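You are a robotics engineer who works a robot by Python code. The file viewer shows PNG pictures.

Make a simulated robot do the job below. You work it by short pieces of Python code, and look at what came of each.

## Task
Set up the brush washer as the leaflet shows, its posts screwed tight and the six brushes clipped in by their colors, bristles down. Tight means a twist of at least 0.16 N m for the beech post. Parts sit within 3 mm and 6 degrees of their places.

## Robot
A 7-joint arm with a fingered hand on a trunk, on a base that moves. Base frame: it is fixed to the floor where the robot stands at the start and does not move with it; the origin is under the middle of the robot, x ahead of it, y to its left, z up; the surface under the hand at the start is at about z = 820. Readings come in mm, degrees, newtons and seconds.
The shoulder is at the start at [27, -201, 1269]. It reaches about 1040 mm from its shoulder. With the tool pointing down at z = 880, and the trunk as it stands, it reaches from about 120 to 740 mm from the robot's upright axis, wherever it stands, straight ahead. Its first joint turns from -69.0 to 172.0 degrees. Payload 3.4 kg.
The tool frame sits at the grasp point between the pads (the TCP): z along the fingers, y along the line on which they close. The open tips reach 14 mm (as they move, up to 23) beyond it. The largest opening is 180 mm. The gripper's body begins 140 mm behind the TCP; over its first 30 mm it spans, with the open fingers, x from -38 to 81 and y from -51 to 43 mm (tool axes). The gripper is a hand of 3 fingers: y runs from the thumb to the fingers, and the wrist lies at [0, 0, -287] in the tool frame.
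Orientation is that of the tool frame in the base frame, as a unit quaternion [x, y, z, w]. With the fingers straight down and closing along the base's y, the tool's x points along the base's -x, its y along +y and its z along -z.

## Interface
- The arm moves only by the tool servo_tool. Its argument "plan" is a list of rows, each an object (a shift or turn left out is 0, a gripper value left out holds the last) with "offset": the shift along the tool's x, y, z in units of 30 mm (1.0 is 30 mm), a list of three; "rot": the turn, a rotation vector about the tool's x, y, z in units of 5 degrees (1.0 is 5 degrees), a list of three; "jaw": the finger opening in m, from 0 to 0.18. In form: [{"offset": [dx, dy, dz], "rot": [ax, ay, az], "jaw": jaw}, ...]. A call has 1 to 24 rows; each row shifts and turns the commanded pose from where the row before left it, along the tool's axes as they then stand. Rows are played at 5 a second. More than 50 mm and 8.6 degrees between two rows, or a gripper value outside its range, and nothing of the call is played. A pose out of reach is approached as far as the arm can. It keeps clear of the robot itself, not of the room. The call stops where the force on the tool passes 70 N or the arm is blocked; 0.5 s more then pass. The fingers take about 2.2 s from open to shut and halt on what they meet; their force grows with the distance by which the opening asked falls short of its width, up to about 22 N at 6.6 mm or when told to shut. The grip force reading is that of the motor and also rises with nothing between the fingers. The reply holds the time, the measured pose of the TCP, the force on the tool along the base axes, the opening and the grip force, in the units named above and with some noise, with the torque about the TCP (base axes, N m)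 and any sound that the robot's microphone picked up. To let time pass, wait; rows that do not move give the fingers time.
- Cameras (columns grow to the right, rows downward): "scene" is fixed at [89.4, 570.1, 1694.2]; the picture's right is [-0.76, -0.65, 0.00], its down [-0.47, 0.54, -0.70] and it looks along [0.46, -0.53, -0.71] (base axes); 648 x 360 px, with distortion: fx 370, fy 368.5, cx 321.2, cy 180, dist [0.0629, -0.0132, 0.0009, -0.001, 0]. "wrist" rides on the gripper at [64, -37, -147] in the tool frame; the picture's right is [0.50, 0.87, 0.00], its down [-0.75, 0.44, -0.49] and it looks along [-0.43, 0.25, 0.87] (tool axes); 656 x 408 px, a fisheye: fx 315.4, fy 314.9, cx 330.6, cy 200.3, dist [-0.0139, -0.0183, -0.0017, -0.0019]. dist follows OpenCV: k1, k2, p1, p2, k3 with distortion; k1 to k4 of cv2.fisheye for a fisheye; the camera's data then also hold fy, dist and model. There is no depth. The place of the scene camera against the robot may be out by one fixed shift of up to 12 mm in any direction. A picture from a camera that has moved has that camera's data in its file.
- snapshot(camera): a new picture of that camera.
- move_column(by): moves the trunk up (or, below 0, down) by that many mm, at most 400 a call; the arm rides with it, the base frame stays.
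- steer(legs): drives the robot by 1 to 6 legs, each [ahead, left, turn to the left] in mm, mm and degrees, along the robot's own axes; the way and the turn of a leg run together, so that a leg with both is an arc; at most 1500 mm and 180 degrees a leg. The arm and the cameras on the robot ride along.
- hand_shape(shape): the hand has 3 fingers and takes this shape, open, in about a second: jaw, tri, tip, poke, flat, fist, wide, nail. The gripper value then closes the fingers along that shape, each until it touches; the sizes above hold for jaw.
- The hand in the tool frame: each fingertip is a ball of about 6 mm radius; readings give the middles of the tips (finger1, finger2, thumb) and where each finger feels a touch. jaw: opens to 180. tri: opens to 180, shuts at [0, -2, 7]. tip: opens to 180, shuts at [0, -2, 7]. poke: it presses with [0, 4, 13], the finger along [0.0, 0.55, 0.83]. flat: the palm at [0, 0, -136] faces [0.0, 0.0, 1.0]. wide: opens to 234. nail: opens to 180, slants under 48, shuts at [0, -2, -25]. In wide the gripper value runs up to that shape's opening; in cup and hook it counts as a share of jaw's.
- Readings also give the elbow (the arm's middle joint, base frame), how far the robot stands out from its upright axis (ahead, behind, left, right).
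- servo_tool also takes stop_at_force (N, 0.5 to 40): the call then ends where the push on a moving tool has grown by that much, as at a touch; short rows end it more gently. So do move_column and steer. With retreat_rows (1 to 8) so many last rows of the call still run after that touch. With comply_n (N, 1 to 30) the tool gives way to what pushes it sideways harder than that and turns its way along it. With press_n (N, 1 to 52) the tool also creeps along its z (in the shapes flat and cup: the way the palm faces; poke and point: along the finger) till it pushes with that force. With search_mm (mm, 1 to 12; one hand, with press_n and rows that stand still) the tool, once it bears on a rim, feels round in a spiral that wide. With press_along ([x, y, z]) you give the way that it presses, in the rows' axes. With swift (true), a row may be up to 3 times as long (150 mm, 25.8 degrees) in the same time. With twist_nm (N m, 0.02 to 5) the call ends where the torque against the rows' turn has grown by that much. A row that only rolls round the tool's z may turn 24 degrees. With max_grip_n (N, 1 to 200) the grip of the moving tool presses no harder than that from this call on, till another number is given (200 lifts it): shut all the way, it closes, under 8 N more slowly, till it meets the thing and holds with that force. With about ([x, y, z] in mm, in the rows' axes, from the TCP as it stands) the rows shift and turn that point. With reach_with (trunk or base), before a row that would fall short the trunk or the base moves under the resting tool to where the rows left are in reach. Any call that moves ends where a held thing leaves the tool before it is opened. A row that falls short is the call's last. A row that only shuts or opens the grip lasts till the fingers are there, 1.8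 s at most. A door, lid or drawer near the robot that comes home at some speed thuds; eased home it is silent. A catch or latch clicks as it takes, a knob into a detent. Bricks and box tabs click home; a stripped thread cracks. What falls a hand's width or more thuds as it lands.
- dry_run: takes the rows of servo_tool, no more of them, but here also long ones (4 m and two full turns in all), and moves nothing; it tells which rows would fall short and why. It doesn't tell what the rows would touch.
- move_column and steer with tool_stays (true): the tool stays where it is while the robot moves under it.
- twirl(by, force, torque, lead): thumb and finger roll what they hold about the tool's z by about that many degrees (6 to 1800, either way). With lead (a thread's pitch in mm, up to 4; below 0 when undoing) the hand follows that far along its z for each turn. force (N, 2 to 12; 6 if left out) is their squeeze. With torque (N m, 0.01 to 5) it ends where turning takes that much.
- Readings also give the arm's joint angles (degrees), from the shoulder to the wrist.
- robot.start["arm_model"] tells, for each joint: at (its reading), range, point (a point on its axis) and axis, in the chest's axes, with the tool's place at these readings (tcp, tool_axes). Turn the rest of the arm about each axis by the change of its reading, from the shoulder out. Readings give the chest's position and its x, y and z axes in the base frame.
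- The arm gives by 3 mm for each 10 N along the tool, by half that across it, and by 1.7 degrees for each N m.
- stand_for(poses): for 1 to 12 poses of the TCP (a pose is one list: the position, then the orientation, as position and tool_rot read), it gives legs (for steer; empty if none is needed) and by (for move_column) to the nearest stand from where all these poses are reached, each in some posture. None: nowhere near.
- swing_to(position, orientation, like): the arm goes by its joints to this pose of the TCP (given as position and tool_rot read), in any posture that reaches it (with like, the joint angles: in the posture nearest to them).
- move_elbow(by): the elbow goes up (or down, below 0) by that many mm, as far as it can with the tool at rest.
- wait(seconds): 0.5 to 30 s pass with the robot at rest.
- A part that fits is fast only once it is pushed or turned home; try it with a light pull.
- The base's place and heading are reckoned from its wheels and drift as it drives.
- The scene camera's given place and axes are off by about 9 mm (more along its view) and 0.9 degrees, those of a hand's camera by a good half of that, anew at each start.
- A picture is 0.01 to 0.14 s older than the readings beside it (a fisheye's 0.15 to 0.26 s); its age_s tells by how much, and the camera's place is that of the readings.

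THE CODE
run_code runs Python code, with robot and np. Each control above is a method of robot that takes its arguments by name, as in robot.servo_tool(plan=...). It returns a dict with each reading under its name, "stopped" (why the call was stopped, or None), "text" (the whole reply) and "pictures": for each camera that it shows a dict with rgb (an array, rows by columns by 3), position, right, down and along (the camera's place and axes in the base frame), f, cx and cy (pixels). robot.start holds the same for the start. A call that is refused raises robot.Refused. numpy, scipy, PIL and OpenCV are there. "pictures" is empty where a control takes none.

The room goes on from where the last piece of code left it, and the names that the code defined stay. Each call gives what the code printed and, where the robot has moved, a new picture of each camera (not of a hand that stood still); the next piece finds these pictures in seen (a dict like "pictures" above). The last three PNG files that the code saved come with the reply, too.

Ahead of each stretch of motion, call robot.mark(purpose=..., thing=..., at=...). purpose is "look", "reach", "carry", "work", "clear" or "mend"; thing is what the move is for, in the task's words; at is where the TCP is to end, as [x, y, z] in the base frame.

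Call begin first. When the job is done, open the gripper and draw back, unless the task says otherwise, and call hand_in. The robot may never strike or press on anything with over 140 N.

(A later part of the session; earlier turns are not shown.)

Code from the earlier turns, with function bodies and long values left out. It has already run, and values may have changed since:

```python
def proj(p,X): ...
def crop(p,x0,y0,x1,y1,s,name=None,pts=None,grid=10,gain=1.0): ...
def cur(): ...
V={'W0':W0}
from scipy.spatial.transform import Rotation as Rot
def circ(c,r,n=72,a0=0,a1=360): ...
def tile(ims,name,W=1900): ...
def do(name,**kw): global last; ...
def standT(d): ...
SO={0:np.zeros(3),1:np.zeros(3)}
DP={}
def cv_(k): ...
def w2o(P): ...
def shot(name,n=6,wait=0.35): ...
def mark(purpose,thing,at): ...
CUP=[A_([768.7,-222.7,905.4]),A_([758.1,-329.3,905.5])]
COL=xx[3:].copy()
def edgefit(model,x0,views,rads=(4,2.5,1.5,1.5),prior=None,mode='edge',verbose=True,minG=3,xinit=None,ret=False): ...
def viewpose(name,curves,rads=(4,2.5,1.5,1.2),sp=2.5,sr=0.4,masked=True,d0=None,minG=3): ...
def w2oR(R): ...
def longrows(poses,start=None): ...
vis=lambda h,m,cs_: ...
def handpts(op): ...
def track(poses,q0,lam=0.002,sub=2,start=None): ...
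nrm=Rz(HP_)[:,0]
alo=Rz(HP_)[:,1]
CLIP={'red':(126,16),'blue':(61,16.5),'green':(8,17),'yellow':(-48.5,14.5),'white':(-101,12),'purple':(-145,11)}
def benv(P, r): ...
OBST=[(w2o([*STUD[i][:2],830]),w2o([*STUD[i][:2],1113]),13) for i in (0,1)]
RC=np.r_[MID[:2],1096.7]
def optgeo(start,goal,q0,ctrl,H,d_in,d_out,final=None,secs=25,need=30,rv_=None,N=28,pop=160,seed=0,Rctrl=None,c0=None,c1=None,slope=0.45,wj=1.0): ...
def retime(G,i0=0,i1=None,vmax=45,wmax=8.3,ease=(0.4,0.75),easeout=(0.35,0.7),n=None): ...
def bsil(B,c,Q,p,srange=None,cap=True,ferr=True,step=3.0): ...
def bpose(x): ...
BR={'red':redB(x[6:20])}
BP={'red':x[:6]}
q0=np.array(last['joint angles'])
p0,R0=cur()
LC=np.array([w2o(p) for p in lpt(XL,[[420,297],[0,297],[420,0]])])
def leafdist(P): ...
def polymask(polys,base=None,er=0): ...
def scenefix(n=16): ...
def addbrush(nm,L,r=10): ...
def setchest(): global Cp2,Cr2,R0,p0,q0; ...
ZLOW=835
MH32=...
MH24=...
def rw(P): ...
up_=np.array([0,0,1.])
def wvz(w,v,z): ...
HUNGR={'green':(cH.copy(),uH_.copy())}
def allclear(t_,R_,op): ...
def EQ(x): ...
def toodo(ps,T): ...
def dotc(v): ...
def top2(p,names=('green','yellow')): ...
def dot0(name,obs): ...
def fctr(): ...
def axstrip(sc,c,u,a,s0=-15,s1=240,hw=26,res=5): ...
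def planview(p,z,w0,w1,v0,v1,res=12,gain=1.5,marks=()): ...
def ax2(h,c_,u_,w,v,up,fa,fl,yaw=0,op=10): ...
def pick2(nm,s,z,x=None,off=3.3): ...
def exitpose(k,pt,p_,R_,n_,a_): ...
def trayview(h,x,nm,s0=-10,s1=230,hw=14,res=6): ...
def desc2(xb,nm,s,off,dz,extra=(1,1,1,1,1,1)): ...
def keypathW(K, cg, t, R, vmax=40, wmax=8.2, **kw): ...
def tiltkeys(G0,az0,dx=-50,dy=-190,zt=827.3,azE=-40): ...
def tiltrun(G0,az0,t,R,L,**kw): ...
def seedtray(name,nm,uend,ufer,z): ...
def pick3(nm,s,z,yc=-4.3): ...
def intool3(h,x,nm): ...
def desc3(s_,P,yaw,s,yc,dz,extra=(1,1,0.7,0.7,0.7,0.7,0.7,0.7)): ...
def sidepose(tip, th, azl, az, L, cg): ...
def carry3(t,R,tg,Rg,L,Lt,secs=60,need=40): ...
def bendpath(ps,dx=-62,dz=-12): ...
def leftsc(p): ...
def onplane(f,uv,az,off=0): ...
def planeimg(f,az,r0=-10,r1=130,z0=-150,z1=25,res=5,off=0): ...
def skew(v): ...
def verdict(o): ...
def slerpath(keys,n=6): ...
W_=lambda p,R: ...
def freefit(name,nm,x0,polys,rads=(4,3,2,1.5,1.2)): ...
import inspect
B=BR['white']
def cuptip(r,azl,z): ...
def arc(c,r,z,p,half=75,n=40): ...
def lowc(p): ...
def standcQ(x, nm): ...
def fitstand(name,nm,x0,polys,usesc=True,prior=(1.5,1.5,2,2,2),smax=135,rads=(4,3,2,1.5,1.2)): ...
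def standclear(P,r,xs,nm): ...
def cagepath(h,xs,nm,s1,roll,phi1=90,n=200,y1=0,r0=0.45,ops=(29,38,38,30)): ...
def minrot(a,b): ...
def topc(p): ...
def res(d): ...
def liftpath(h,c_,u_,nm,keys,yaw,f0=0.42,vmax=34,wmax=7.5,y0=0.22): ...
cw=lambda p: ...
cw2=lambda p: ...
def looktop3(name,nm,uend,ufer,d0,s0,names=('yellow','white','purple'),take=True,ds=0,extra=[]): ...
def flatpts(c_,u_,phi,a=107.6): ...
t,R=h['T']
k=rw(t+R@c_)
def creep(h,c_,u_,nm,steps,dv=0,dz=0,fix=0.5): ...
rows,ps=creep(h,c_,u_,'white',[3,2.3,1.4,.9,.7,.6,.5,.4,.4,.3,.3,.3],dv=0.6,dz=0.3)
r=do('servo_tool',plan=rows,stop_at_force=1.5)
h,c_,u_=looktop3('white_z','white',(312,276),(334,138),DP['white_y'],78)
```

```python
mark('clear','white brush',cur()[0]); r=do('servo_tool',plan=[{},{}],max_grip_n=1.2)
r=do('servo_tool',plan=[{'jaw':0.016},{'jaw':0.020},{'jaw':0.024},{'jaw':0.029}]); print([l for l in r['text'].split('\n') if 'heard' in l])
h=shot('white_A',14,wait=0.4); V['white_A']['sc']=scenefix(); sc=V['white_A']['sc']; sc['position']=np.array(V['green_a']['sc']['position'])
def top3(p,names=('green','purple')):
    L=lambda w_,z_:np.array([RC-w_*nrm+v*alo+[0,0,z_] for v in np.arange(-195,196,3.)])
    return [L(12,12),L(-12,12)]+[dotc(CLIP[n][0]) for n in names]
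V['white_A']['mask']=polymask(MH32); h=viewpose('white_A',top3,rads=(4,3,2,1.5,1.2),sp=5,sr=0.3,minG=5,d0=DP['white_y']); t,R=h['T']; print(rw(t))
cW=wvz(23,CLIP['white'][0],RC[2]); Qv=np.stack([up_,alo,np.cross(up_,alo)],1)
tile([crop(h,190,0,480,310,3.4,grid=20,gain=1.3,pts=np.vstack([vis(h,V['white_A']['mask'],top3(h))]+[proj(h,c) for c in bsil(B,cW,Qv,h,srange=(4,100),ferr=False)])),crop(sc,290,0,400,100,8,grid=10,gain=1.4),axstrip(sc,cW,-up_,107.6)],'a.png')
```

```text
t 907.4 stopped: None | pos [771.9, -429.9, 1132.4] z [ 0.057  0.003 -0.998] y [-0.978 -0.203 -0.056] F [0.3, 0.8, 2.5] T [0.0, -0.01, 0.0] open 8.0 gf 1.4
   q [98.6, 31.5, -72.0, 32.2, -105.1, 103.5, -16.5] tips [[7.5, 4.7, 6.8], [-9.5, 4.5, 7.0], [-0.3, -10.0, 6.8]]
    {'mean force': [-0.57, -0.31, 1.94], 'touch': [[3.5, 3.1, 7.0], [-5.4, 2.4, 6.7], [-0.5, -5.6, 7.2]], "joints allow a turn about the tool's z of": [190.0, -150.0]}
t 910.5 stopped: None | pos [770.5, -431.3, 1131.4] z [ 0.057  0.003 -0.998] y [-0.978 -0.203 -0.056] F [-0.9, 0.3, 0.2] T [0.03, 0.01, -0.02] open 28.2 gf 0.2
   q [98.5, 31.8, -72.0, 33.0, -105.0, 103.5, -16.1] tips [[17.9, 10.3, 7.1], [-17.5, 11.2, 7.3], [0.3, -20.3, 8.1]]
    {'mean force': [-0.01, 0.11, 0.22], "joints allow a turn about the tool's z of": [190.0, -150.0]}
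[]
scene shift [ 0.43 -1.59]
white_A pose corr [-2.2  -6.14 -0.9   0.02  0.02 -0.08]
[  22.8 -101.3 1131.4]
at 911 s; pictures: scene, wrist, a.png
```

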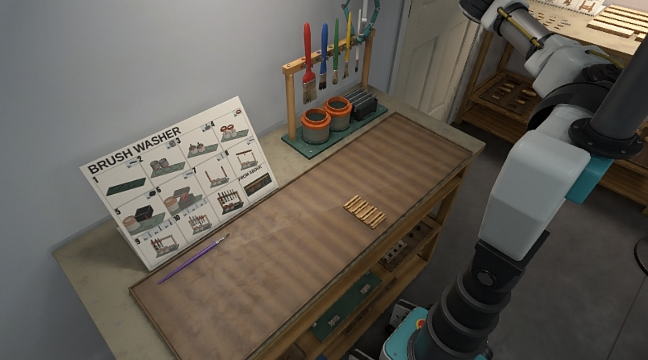

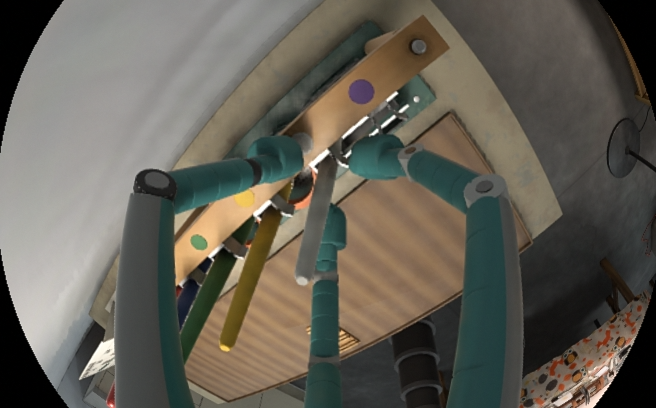

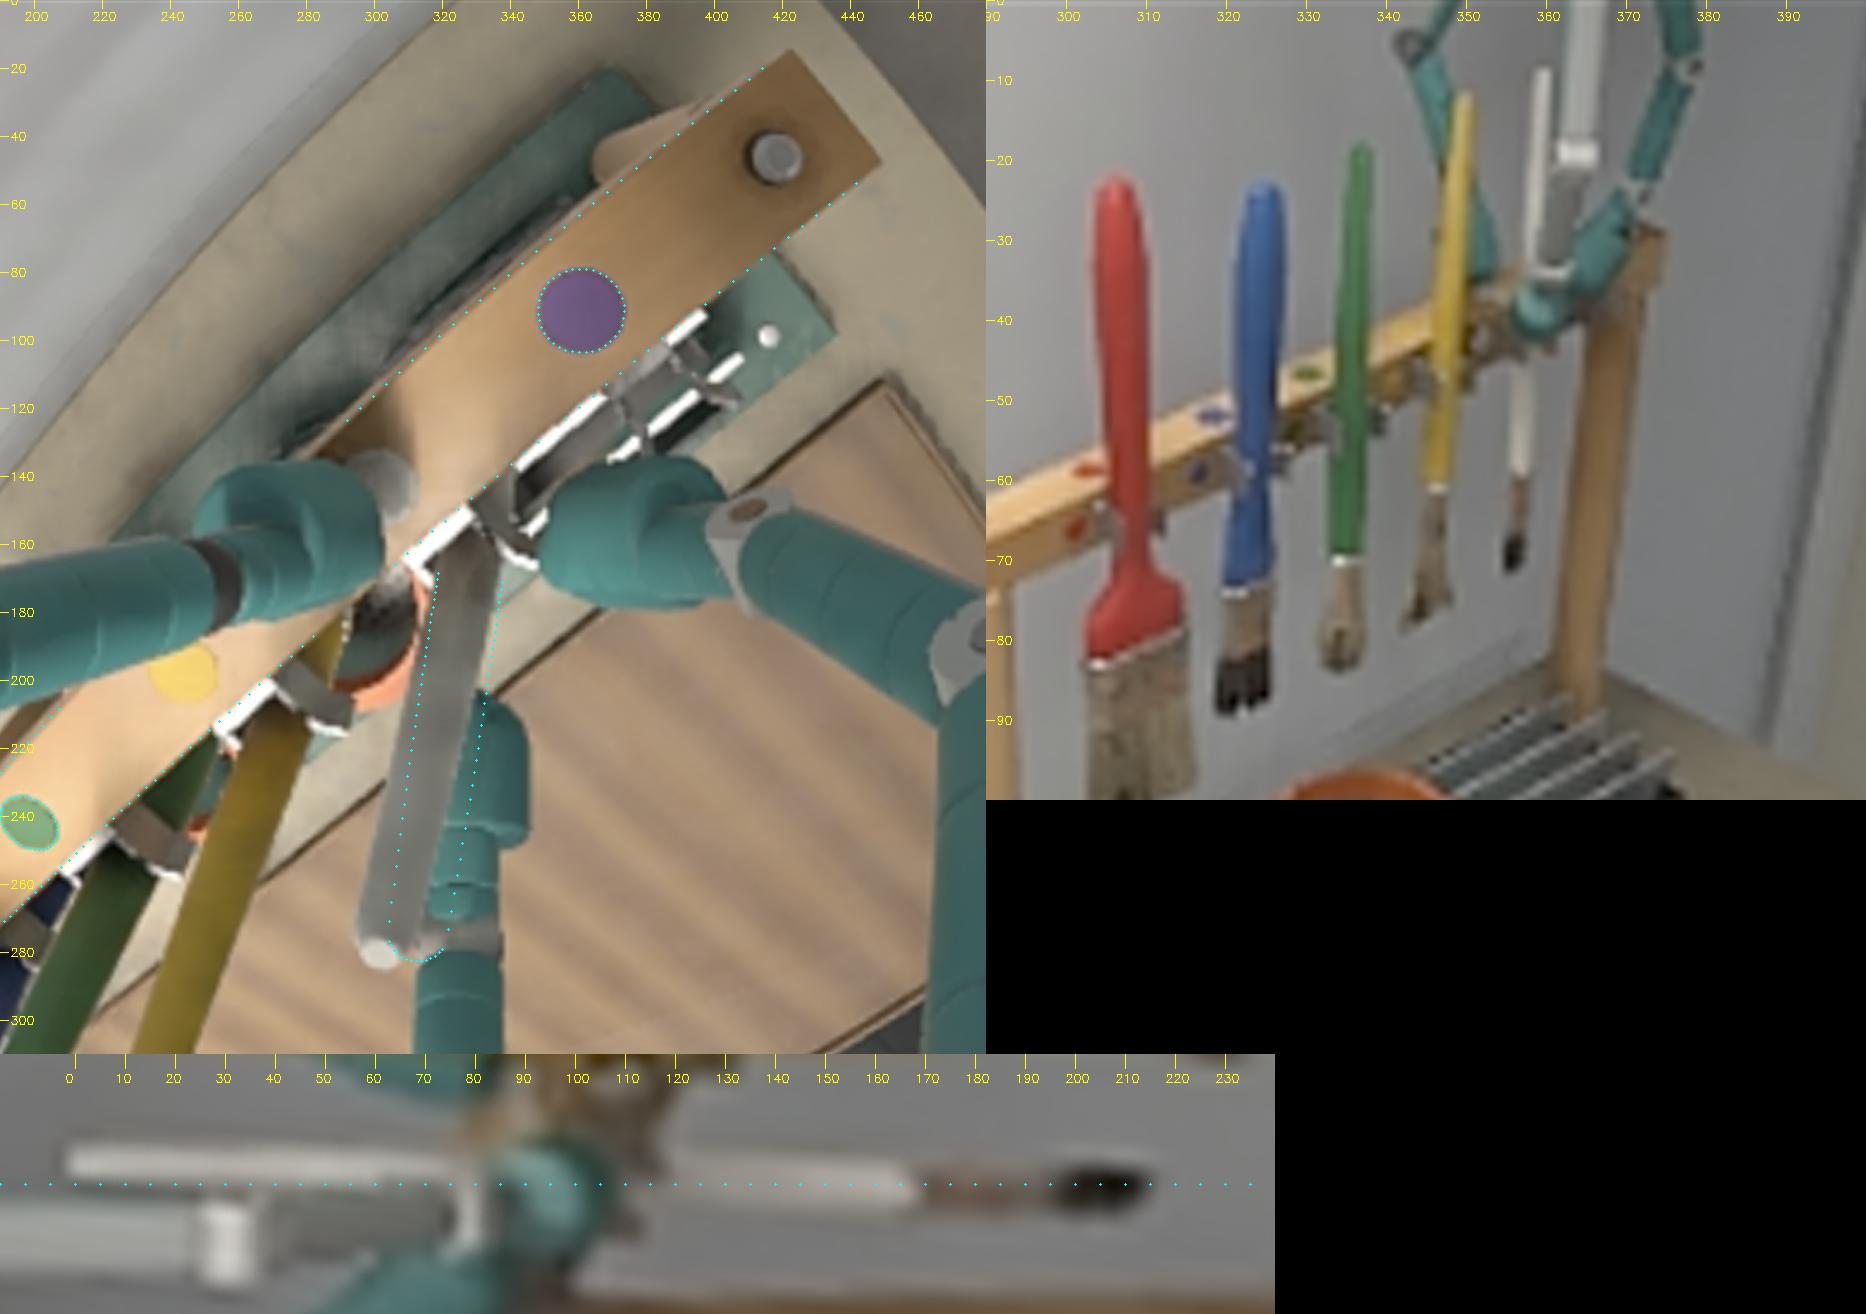

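```python
print(len(OBST))
def hungcQ(x,nm):
    u=up_-nrm*np.tan(np.radians(x[3]))+alo*np.tan(np.radians(x[4])); u/=np.linalg.norm(u); y=np.cross(u,alo); y/=np.linalg.norm(y); return wvz(x[0],CLIP[nm][0]+x[1],RC[2]+x[2]),np.stack([u,y,np.cross(u,y)],1),u
h['mask']=polymask([]); m=lambda x,p:bsil(BR['white'],*hungcQ(x,'white')[:2],p,srange=(4,95),step=2,ferr=False)
xw=edgefit(m,[23,0,0,-1.4,1.0],[h],rads=(5,4,3,2,1.5,1.2),prior=[0.7,0.7,1,2,2],minG=4); c,Q,u=hungcQ(xw,'white'); HUNGR['white']=(c,u)
setchest(); t,R=h['T']
KE=[(0,0,7,0,36),(1,0,19,-1,44),(6,5,31,-4,48),(16,12,40,-7,48),(34,14,45,-8,48),(60,15,47,-9,48),(86,18,46,-10,48),(104,22,44,-10,48)]; PT=(0,0,0.5,1.5,4,7,10,12)
ps=[exitpose(k,pt,t,R,nrm,alo) for k,pt in zip(KE,PT)]
for i,(t_,R_) in enumerate(slerpath([(t,R)]+ps,2)): print(rw(t_),{k:float(v) for k,v in allclear(t_,R_,KE[max(0,(i-1)//2)][4] if i else 29).items()})
```

```text
9
[22.65  0.15  1.05 -1.92 -0.26] n 94 med 0.23
[  22.8 -101.3 1134.9] {'blue': 108.6, 'rail': 9.3, 'green': 68.7, 'yellow': 21.2, 'white': 8.3}
[  22.8 -101.3 1138.4] {'blue': 108.6, 'rail': 13.0, 'green': 68.6, 'yellow': 21.0, 'white': 11.8}
[  23.3 -101.3 1144.4] {'blue': 109.0, 'rail': 19.0, 'green': 68.6, 'yellow': 21.1, 'white': 11.3}
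[  23.8 -101.3 1150.4] {'blue': 108.7, 'rail': 25.2, 'green': 68.1, 'yellow': 20.9, 'white': 14.8}
[  26.3  -98.8 1156.4] {'blue': 106.1, 'rail': 31.4, 'green': 66.2, 'yellow': 20.0, 'white': 13.2}
[  28.8  -96.3 1162.4] {'blue': 103.6, 'rail': 37.7, 'green': 63.4, 'yellow': 19.6, 'white': 13.8}
[  33.8  -92.8 1166.9] {'blue': 102.0, 'rail': 42.5, 'green': 61.7, 'yellow': 21.1, 'white': 11.3}
[  38.8  -89.3 1171.4] {'blue': 99.5, 'rail': 47.3, 'green': 60.4, 'yellow': 23.4, 'white': 9.8}
[  47.8  -88.3 1173.9] {'blue': 101.9, 'rail': 50.6, 'green': 64.8, 'yellow': 21.2, 'white': 5.0}
[  56.8  -87.3 1176.4] {'blue': 104.9, 'rail': 54.4, 'green': 69.5, 'yellow': 18.4, 'white': 3.4}
[  69.8  -86.8 1177.4] {'blue': 111.3, 'rail': 58.9, 'green': 72.7, 'yellow': 17.7, 'white': 6.5}
[  82.8  -86.3 1178.4] {'blue': 118.5, 'rail': 64.1, 'green': 74.0, 'yellow': 20.9, 'white': 13.9}
[  95.8  -84.8 1177.9] {'blue': 120.3, 'rail': 67.6, 'green': 76.2, 'yellow': 27.2, 'white': 25.1}
[ 108.8  -83.3 1177.4] {'blue': 122.6, 'rail': 73.0, 'green': 80.2, 'yellow': 36.4, 'white': 37.3}
[ 117.8  -81.3 1176.4] {'blue': 123.8, 'rail': 77.3, 'green': 82.8, 'yellow': 43.0, 'white': 46.5}
[ 126.8  -79.3 1175.4] {'blue': 125.6, 'rail': 82.3, 'green': 86.3, 'yellow': 50.4, 'white': 55.8}
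at 911 s; pictures: none, as the robot has not moved
```

```python
addbrush('white',213.5,8)
def exitsearch(t,R,nm,lefts=(12,16,20,24),yaws=(-8,-2,4,10),op=48,rise=1.0):
    best=[]
    for L_ in lefts:
        for Y in yaws:
            KE=[(0,0,7*rise,0,36),(1,0,19*rise,0.1*Y,op-4),(5,.3*L_,31*rise,.4*Y,op),(15,.75*L_,40*rise,.8*Y,op),(34,L_,45*rise,Y,op),(60,L_+1,47*rise,Y,op),(86,L_+3,46*rise,.7*Y,op),(104,L_+7,44*rise,.5*Y,op)]
            ps=[exitpose(k,pt,t,R,nrm,alo) for k,pt in zip(KE,PT)]; C=[allclear(t_,R_,KE[max(0,(i-1)//3)][4]) for i,(t_,R_) in enumerate(slerpath([(t,R)]+ps,3))][3:]
            mn={k:float(min(c[k] for c in C)) for k in C[0]}; best.append((min(mn.values()),L_,Y,mn,KE,ps))
    best.sort(key=lambda b:-b[0])
    for b in best[:5]: print(b[:4])
    return best
best=exitsearch(t,R,'white')
```

```text
(9.0, 20, -8, {'blue': 96.8, 'rail': 17.0, 'green': 57.8, 'yellow': 11.5, 'white': 9.0})
(8.7, 16, -2, {'blue': 103.0, 'rail': 17.0, 'green': 64.0, 'yellow': 10.9, 'white': 8.7})
(8.3, 12, 4, {'blue': 109.3, 'rail': 17.0, 'green': 65.4, 'yellow': 10.4, 'white': 8.3})
(7.5, 24, -8, {'blue': 94.0, 'rail': 17.0, 'green': 55.4, 'yellow': 7.5, 'white': 11.5})
(6.9, 20, -2, {'blue': 100.2, 'rail': 17.0, 'green': 61.6, 'yellow': 6.9, 'white': 11.5})
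at 911 s; pictures: none, as the robot has not moved
```

```python
best=exitsearch(t,R,'white',lefts=(18,),yaws=(-5,)); KE,ps=best[0][4:]; rows=longrows(ps,(t,R))
for r_,k in zip(rows,KE): r_['jaw']=k[4]/1000
rows[-2]['jaw']=0.036; rows[-1]['jaw']=0.023
print(robot.dry_run(plan=rows)['text'][:40]); mark('clear','white brush',toodo(ps,(t,R))[-1][0]); r=do('servo_tool',plan=rows,max_grip_n=2.2); print([l for l in r['text'].split('\n') if 'heard' in l or 'leant' in l])
h=shot('white_B',12,wait=0.3); V['white_B']['sc']=scenefix(); sc=V['white_B']['sc']; sc['position']=np.array(V['green_a']['sc']['position']); DP['white_B']=DP['white_A'].copy(); h=cv_('white_B')
tile([crop(sc,290,0,400,100,8,grid=10,gain=1.4),crop(h,40,0,400,240,2.8,grid=20,gain=1.3),axstrip(sc,cW,-up_,107.6)],'a.png')
```

```text
(8.9, 18, -5, {'blue': 99.9, 'rail': 17.0, 'green': 60.9, 'yellow': 11.2, 'white': 8.9})
every row is in reach
fingertips at the 
t 913.4 stopped: None | pos [668.7, -394.6, 1177.5] z [ 0.259 -0.02  -0.966] y [-0.954 -0.161 -0.253] F [0.4, 1.5, 0.6] T [0.02, -0.04, 0.01] open 22.2 gf 0.1
   q [94.2, 52.9, -64.6, 81.0, -100.2, 104.2, 11.6] tips [[15.1, 9.2, 7.2], [-15.6, 8.8, 6.6], [0.1, -18.1, 8.2]]
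    {"joints allow a turn about the tool's z of": [160.0, -180.0]}
[]
scene shift [ 0.49 -1.54]
at 913 s; pictures: scene, wrist, a.png
```

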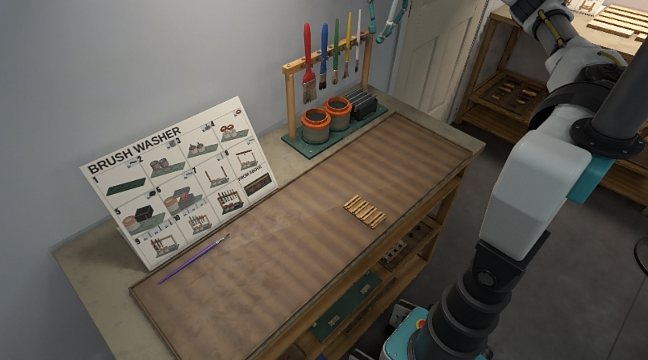

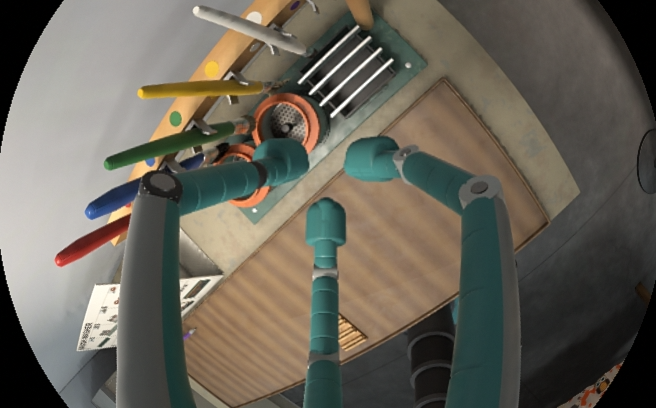

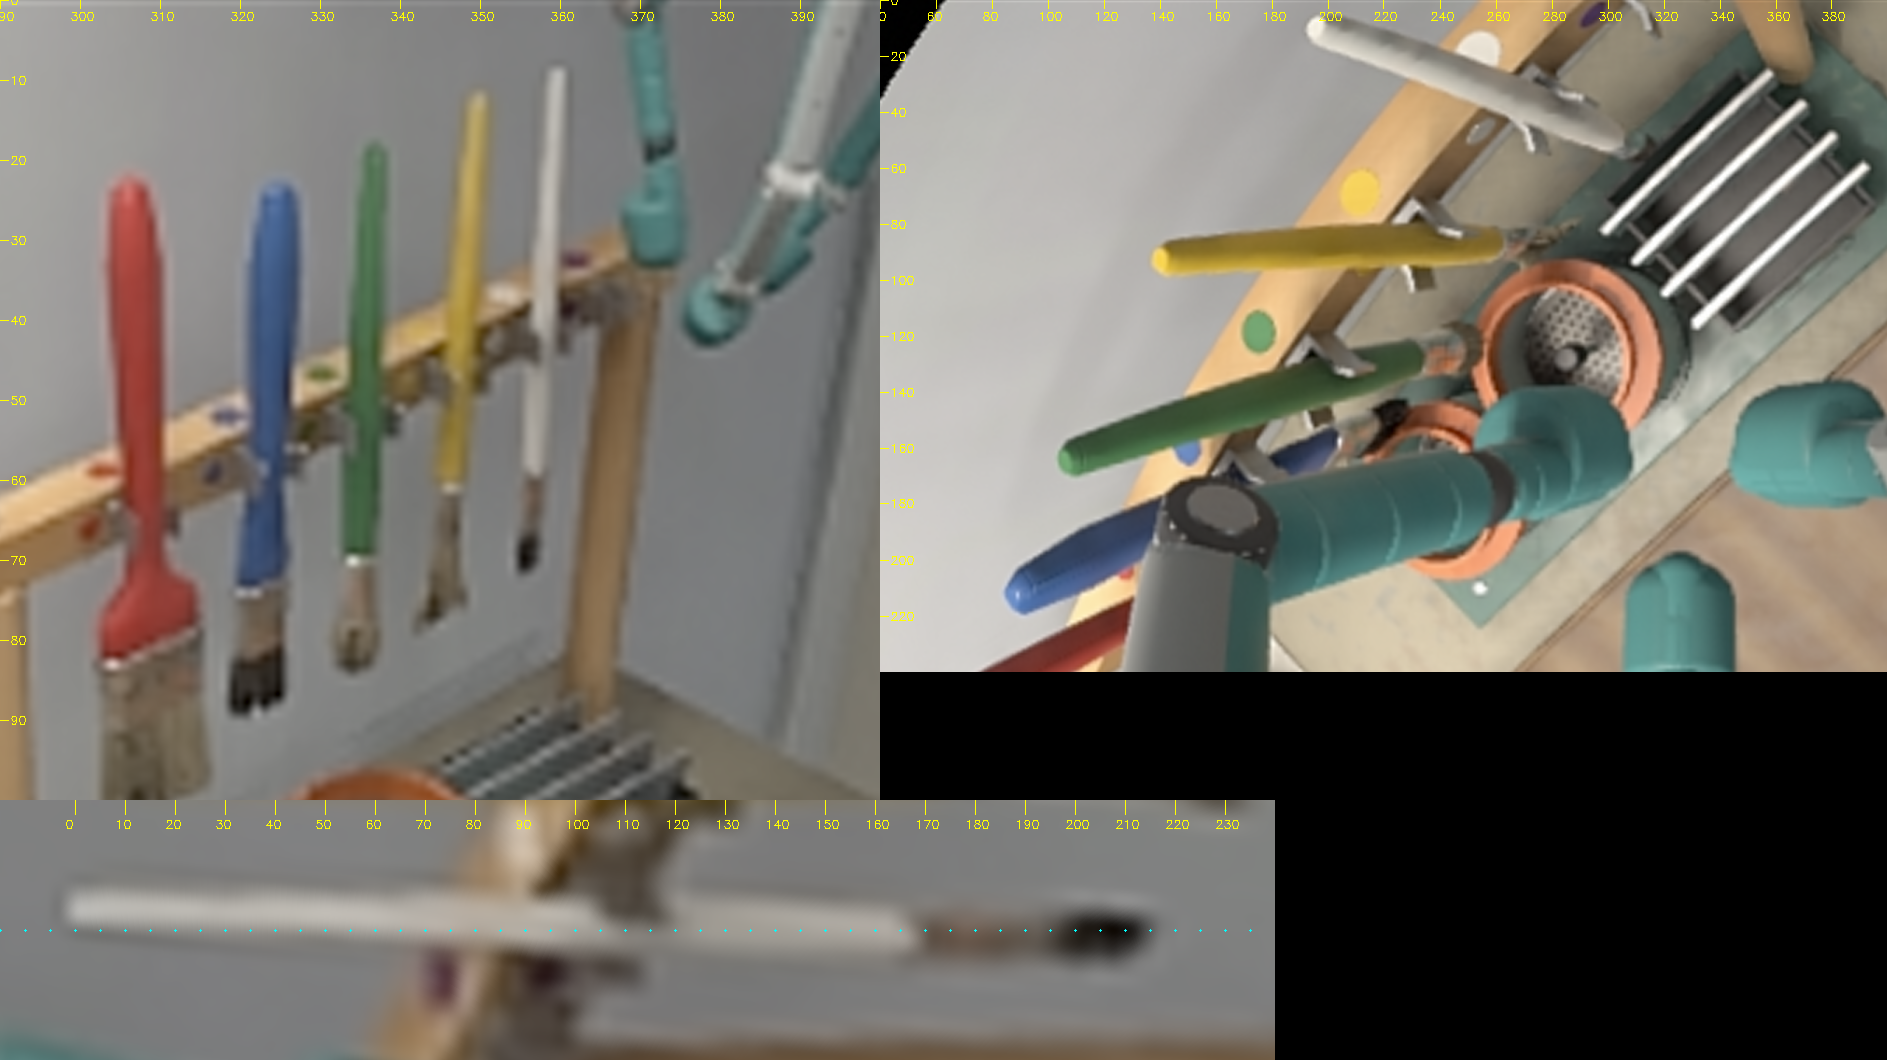

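```python
mark('reach','purple brush',cur()[0]+[15,203,0]); r=do('steer',legs=[[0,204,0]]); print(r['robot x, y, heading'])
h=shot('purple_a',12,wait=0.3); V['purple_a']['sc']=scenefix(); DP['purple_a']=DP['white_u'].copy(); h=cv_('purple_a'); cw=lambda p:top2(p,('red','blue','green'))+[circ((*CUP[1][:2],921.5),COL[1],60)]
tile([crop(h,0,0,655,407,2.5,grid=40,gain=1.3,pts=np.vstack([proj(h,c) for c in cw(h)]+[proj(h,c) for c in bsil(BR['purple'],*bpose(BP['purple']),h)]))],'a.png'); print(BP['purple'],rw(h['T'][0]))
```

```text
t 915.7 stopped: None | pos [684.7, -189.7, 1178.4] z [ 0.259 -0.02  -0.966] y [-0.954 -0.162 -0.252] F [-0.3, 0.5, 0.1] T [-0.01, 0.01, 0.03] open 22.2 gf 0.2
   q [94.2, 52.9, -64.6, 81.0, -100.2, 104.2, 11.6] tips [[15.1, 9.2, 7.2], [-15.6, 8.8, 6.6], [0.1, -18.1, 8.2]]
[84.3, 173.4, -4.3]
scene shift [ 0.44 -1.68]
[668.19403707 354.88790203 833.25470742 266.14304473   0.22349113
  -0.00000003] [ 128.1  135.3 1175.5]
at 916 s; pictures: scene, wrist, a.png
```

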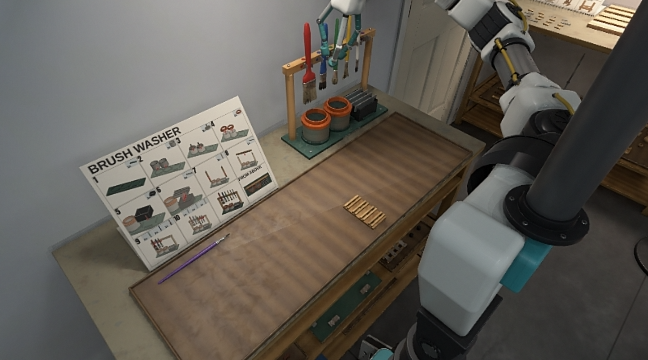

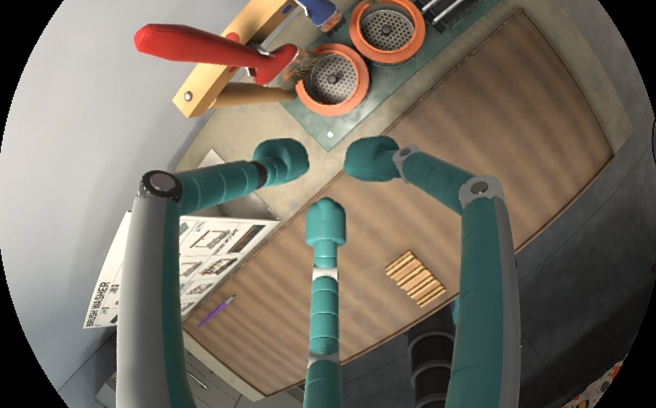

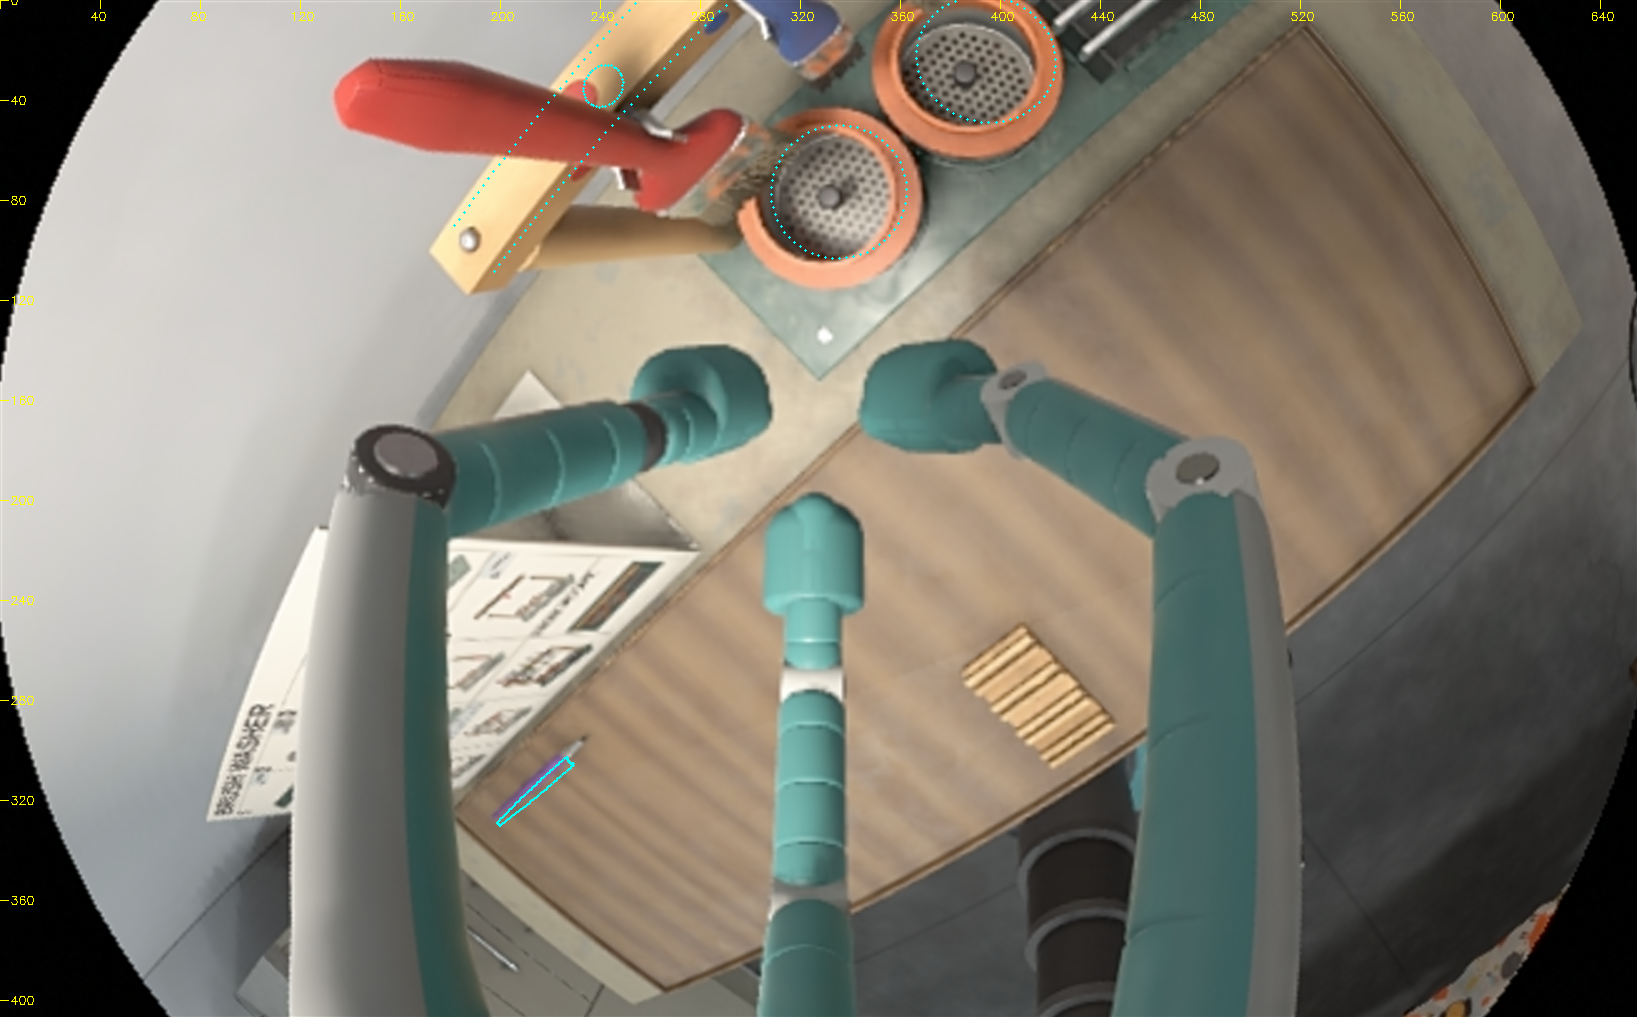

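```python
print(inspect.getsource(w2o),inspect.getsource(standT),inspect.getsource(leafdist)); 
d0=dot0('purple_a',{'red':(232,39)}); print(d0.round(2))
V['purple_a']['mask']=polymask(MH24+[[(130,20),(175,18),(300,45),(310,85),(255,88),(225,72),(135,55)]])
cw=lambda p:top2(p,('red',))[:4]+[circ((*CUP[1][:2],921.5),COL[1],60),circ((*CUP[0][:2],897),6.5,16),circ((*CUP[1][:2],897),6.5,16)]+bsil(BR['purple'],*bpose(BP['purple']),p,srange=(30,155),cap=False,ferr=False,step=6)
h=viewpose('purple_a',cw,rads=(6,5,4,3,2,1.5,1.2),sp=6,sr=0.5,minG=5,d0=d0); t,R=h['T']
tile([crop(h,120,0,440,340,3.6,grid=40,gain=1.3,pts=vis(h,V['purple_a']['mask'],cw(h)))],'a.png')
for k in ('white_a','white_b','white_j','white_k','white_l','white_m'):
    print(k,V[k]['rd']['position'],V[k]['rd']['joint angles'],V[k]['rd']['opening'],V[k]['rd']['fingertips'],DP.get(k))
```

```text
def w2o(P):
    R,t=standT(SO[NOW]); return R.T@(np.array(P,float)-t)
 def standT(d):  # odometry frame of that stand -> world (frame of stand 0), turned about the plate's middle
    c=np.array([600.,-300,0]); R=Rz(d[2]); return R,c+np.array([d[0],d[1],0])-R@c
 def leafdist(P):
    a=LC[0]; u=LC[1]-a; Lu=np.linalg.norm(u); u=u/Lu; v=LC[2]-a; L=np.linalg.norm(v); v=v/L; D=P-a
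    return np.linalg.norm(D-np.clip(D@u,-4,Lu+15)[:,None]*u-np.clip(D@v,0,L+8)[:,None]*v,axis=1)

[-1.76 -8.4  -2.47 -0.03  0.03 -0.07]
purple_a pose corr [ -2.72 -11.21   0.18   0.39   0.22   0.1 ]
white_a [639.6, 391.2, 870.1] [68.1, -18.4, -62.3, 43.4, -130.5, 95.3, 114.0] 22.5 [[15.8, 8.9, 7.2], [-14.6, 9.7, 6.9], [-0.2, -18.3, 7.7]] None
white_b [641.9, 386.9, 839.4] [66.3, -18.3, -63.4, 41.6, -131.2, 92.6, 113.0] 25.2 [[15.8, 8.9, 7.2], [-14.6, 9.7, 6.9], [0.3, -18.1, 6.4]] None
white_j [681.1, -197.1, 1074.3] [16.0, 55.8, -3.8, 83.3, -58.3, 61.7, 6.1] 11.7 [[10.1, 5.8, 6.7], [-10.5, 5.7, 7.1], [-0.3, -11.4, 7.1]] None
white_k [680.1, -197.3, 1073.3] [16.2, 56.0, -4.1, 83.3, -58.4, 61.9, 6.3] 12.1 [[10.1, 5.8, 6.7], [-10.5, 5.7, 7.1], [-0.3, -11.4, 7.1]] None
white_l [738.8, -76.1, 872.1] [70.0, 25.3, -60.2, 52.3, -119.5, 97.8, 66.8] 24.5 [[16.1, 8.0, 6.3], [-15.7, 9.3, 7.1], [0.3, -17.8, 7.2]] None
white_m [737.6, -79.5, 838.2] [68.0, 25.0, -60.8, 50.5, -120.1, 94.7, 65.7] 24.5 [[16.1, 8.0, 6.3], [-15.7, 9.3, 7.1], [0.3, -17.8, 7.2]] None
at 916 s; pictures: a.png
```

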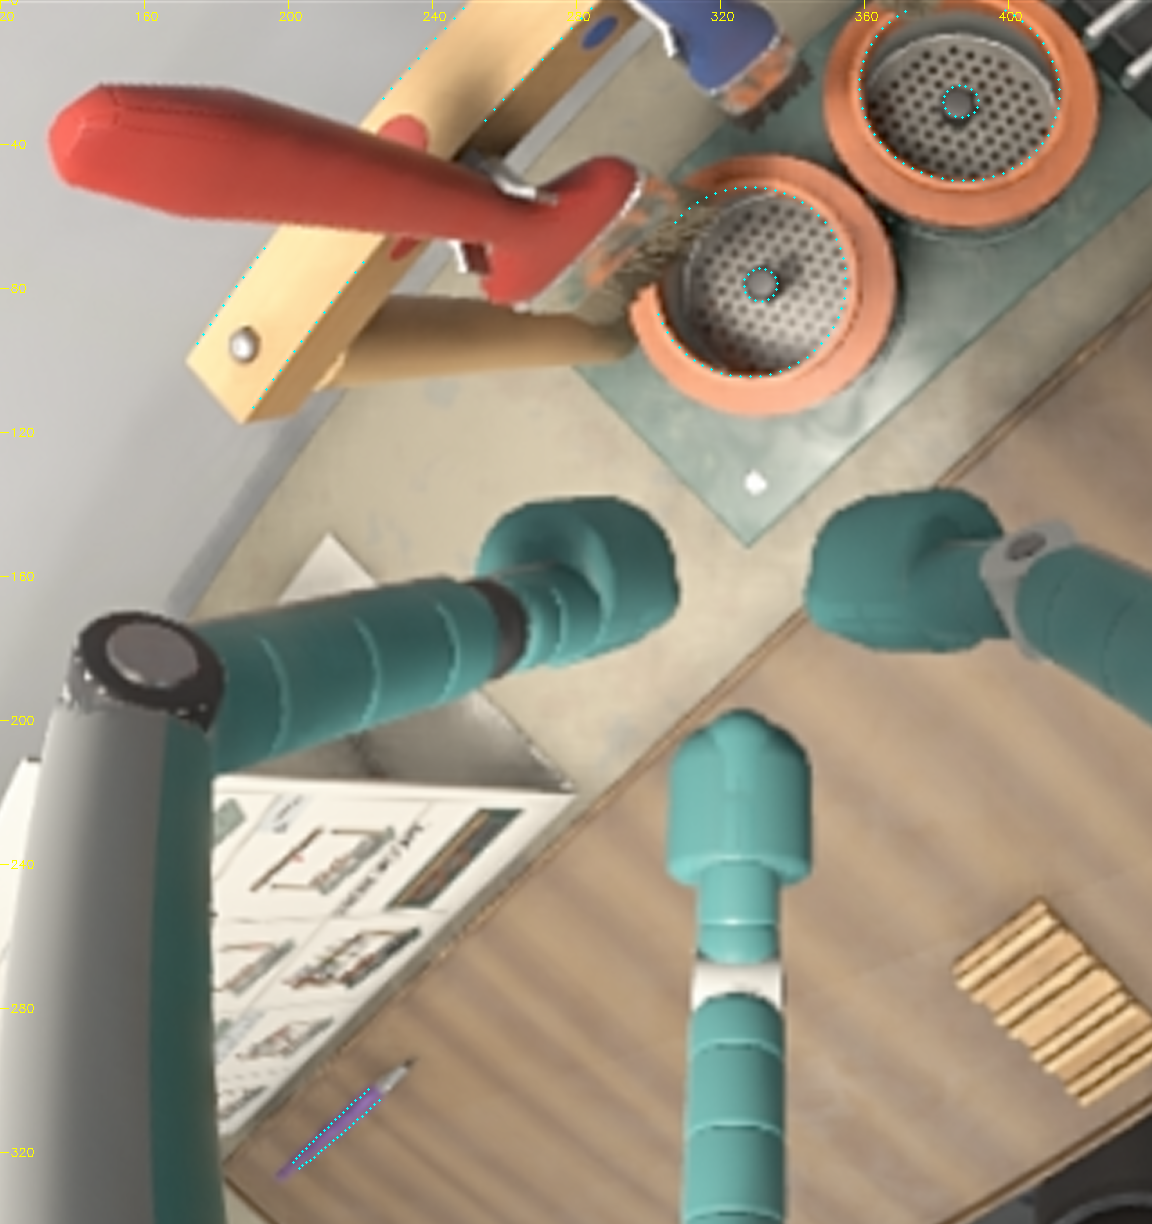

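```python
SO[5]=SO[3]+np.array([-2.2,-8.5,0]); NOW=5
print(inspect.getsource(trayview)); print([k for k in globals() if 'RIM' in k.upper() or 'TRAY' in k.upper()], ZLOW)
hb=cv_('white_b'); ha=cv_('white_a'); c,Q=bpose(BP['purple'])
for hh in (ha,hb): t_,R_=hh['T']; print(t_.round(1),(R_.T@(c-t_)).round(1),R_[:,1].round(2))
sc=V['white_r']['sc']; scq=V['white_o']['sc']
tile([crop(ha,0,0,400,330,2.3,grid=40,gain=1.3),crop(hb,0,0,400,330,2.3,grid=40,gain=1.3),crop(V['white_x']['sc'],345,0,390,50,12,grid=10,gain=1.3),crop(scq,330,55,400,105,12,grid=10,gain=1.3)],'a.png')
```

```text
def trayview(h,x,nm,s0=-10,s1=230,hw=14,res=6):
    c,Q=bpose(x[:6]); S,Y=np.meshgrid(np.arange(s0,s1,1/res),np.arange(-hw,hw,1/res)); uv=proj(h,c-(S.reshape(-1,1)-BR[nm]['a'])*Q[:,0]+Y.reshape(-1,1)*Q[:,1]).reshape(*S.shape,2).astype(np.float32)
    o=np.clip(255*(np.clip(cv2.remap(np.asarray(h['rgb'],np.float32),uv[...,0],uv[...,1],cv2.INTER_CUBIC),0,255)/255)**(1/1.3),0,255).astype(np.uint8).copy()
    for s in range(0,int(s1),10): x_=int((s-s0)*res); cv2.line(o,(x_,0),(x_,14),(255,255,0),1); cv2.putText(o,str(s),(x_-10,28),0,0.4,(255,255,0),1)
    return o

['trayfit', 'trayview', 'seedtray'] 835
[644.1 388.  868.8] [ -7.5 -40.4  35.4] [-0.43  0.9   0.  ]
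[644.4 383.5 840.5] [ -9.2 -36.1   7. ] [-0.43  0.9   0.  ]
at 916 s; pictures: a.png
```

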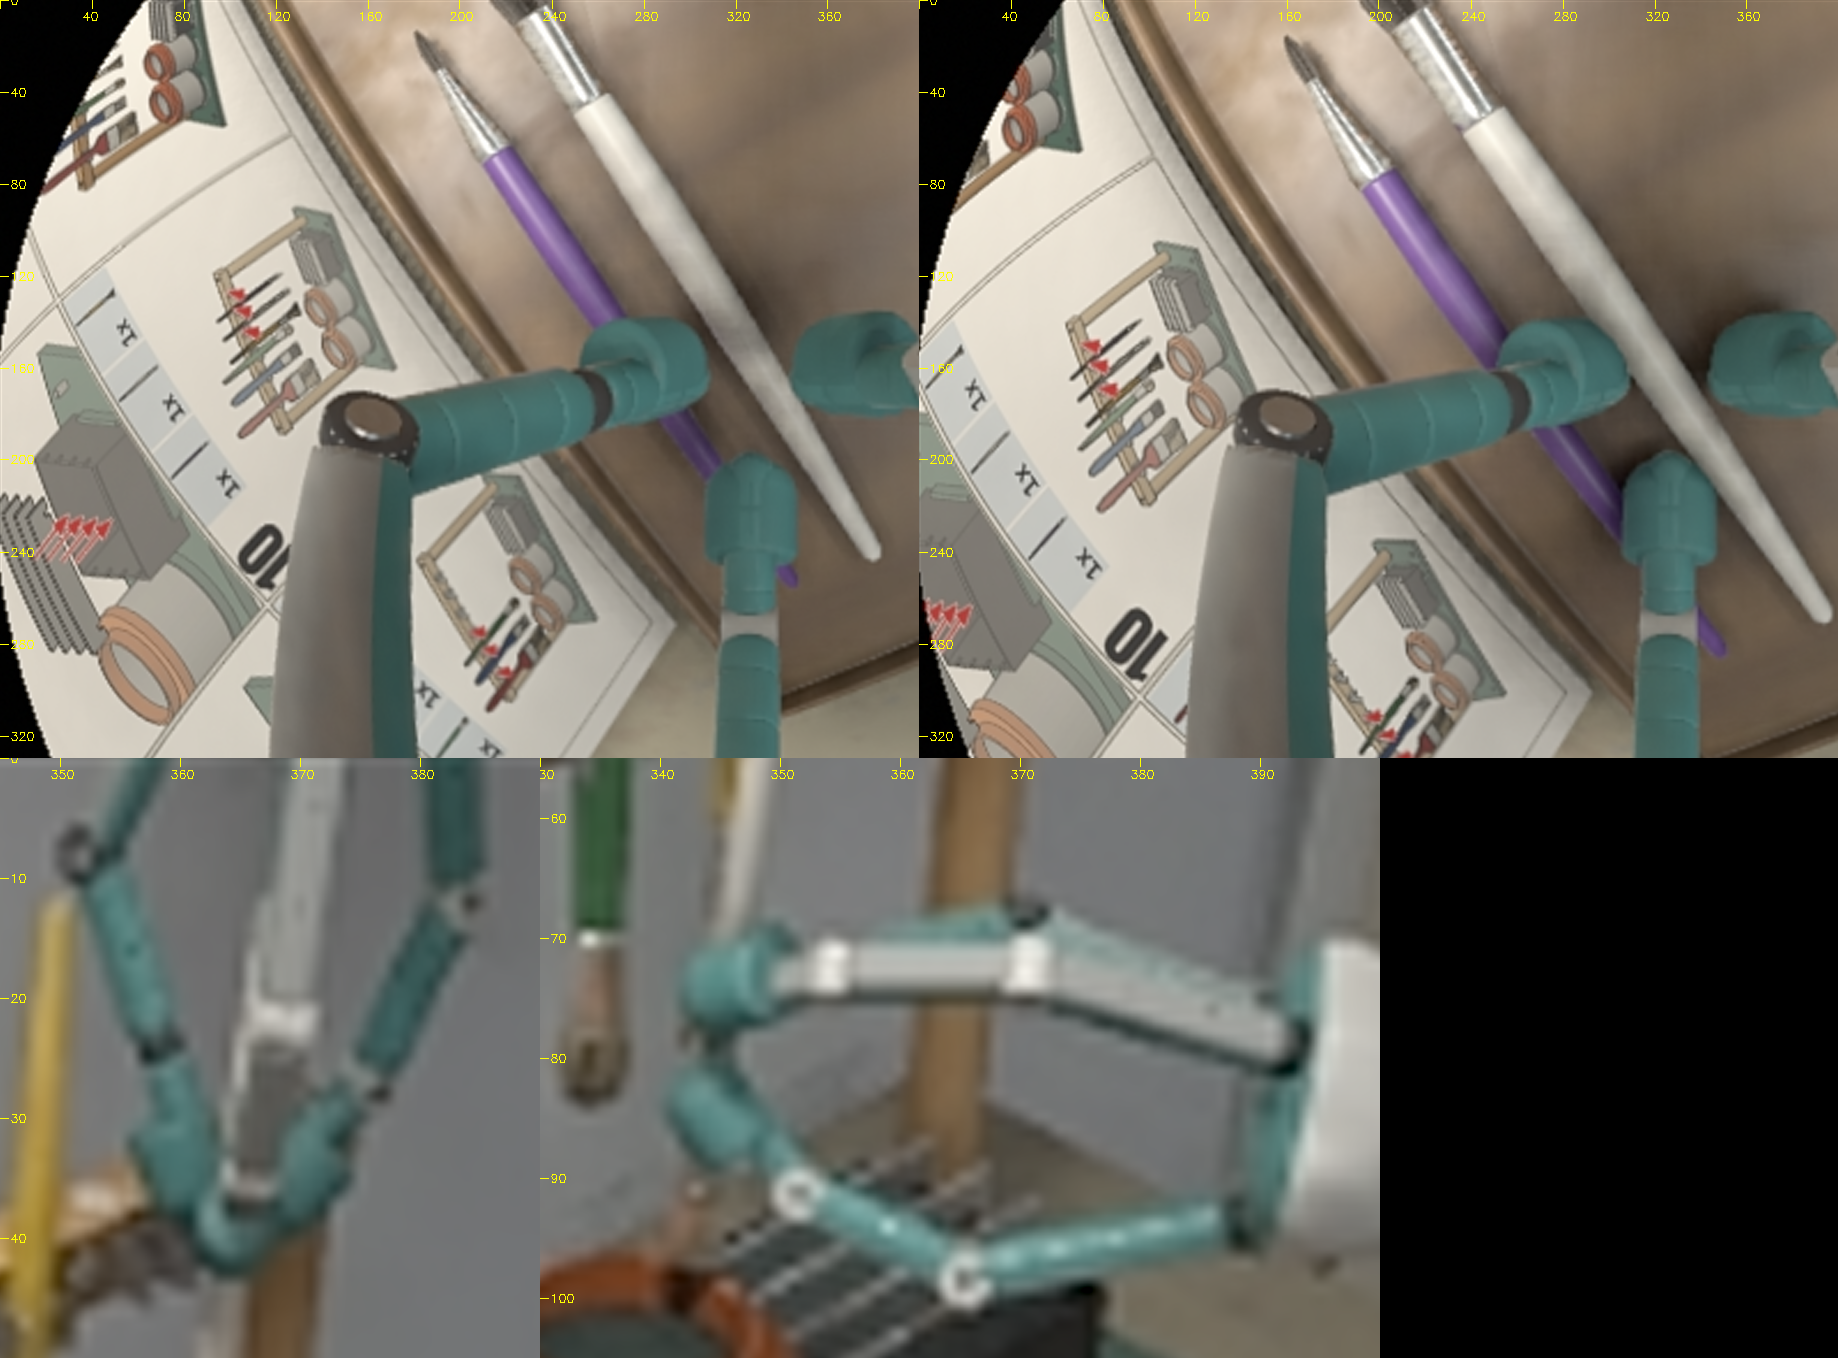

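```python
setchest(); tg,Rg=pick3('purple',104,865,yc=-5.0); print(tg.round(1),Rg[:,1].round(2)); H=handpts(23)
for z in (865,840):
    P=np.r_[tg[:2],z]+H[:,:3]@Rg.T; d=leafdist(P)-H[:,3]; print(z,'leaflet',d.min().round(1),H[d.argmin()].round(0))
Pg=w2o(tg); Rgo=w2oR(Rg); print(LC)
ctrl=[p0+(Pg-p0)*s+np.array([-55,0,45])*np.sin(np.pi*s) for s in (.15,.38,.62,.85)]
G=optgeo((p0,R0),(Pg,Rgo),q0,ctrl,H[::2],np.array([-10,55,-8.]),np.array([-25,-10,55.]),secs=20,need=45,slope=0.4)
ps=retime(G,wmax=7.5,vmax=44,ease=(0.2,0.5,0.8),easeout=(0.2,0.45,0.75)); Q_,e=track(ps,q0); print(len(ps),e)
for (p,R_),q in zip(ps,Q_[1:]): P=p+H[:,:3]@R_.T; print(p.round(0),R_[:,2].round(2),q.round(0),benv(P,H[:,3]).min().round(0))
rows=longrows(ps,(p0,R0)); print(robot.dry_run(plan=rows)['text'][:60])
```

```text
[663.3 355.9 865. ] [-1.    0.07  0.  ]
865 leaflet 22.4 [ -0. -32.  -6.  12.]
840 leaflet 10.2 [ -0. -32.  -6.  12.]
[[ 685.53144083   48.30898029  828.91237584]
 [ 720.35650841  453.79383525  829.37781507]
 [ 828.62835848   35.7248966  1085.21978448]]
gens 42 cost 403
len 647 turn 24; clear [66. 79. 71. 76. 92. 86. 67. 57. 55. 53. 53. 52. 52. 51. 50. 48. 47. 46.
 45. 45. 45. 45. 45. 45. 43. 40. 26. 12.] arm 139.0 
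  end [[74.0, -16.0, -75.0, 38.0, -115.0, 88.0, 51.0], [76.0, -16.0, -82.0, 37.0, -108.0, 86.0, 52.0]] maxstep 5.0 margin 7.0 min|q6| 86.0 err 0.0 elbow [ 452.   80. 1176.]
18 0.0014673704259586886
[ 684. -181. 1176.] [ 0.26 -0.02 -0.97] [  94.   53.  -65.   81. -100.  104.   12.] 61.0
[ 687. -162. 1167.] [ 0.26 -0.01 -0.97] [  93.   51.  -65.   82. -100.  103.   14.] 68.0
[ 693. -132. 1149.] [ 0.26 -0.   -0.97] [  91.   49.  -66.   83. -101.  101.   18.] 74.0
[ 700.  -96. 1127.] [ 0.24  0.01 -0.97] [  90.   46.  -66.   83. -101.  100.   22.] 73.0
[ 704.  -59. 1104.] [ 0.22  0.01 -0.98] [  88.   42.  -68.   82. -102.   99.   25.] 88.0
[ 705.  -22. 1081.] [ 0.19  0.02 -0.98] [  87.   37.  -69.   81. -102.   99.   29.] 86.0
[ 704.   16. 1060.] [ 0.15  0.02 -0.99] [  86.   33.  -70.   79. -103.   99.   33.] 62.0
[ 700.   54. 1040.] [ 0.11  0.02 -0.99] [  85.   28.  -71.   77. -103.   99.   36.] 55.0
[ 695.   93. 1021.] [ 0.08  0.01 -1.  ] [  84.   23.  -72.   74. -103.   99.   39.] 53.0
[ 689.  132. 1003.] [ 0.05  0.01 -1.  ] [  83.   18.  -73.   71. -104.   99.   43.] 52.0
[686. 171. 985.] [ 0.03  0.01 -1.  ] [  82.   13.  -74.   68. -105.   98.   46.] 49.0
[681. 209. 964.] [ 0.01  0.   -1.  ] [  81.    8.  -75.   64. -106.   97.   48.] 45.0
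[673. 247. 944.] [-0.01  0.   -1.  ] [  80.    3.  -76.   60. -107.   96.   50.] 45.0
[665. 285. 925.] [-0.02 -0.   -1.  ] [  78.   -2.  -77.   55. -108.   94.   52.] 45.0
[659. 323. 904.] [-0.02 -0.   -1.  ] [  77.   -7.  -78.   50. -109.   92.   53.] 42.0
[658. 350. 886.] [-0.01 -0.   -1.  ] [  76.  -12.  -78.   44. -111.   90.   53.] 32.0
[661. 364. 872.] [-0. -0. -1.] [  76.  -14.  -79.   40. -111.   88.   53.] 19.0
[663. 367. 865.] [ 0. -0. -1.] [  75.  -16.  -79.   38. -112.   87.   52.] 12.0
every row is in reach
fingertips at the last pose, as now be
at 916 s; pictures: scene, wrist
```

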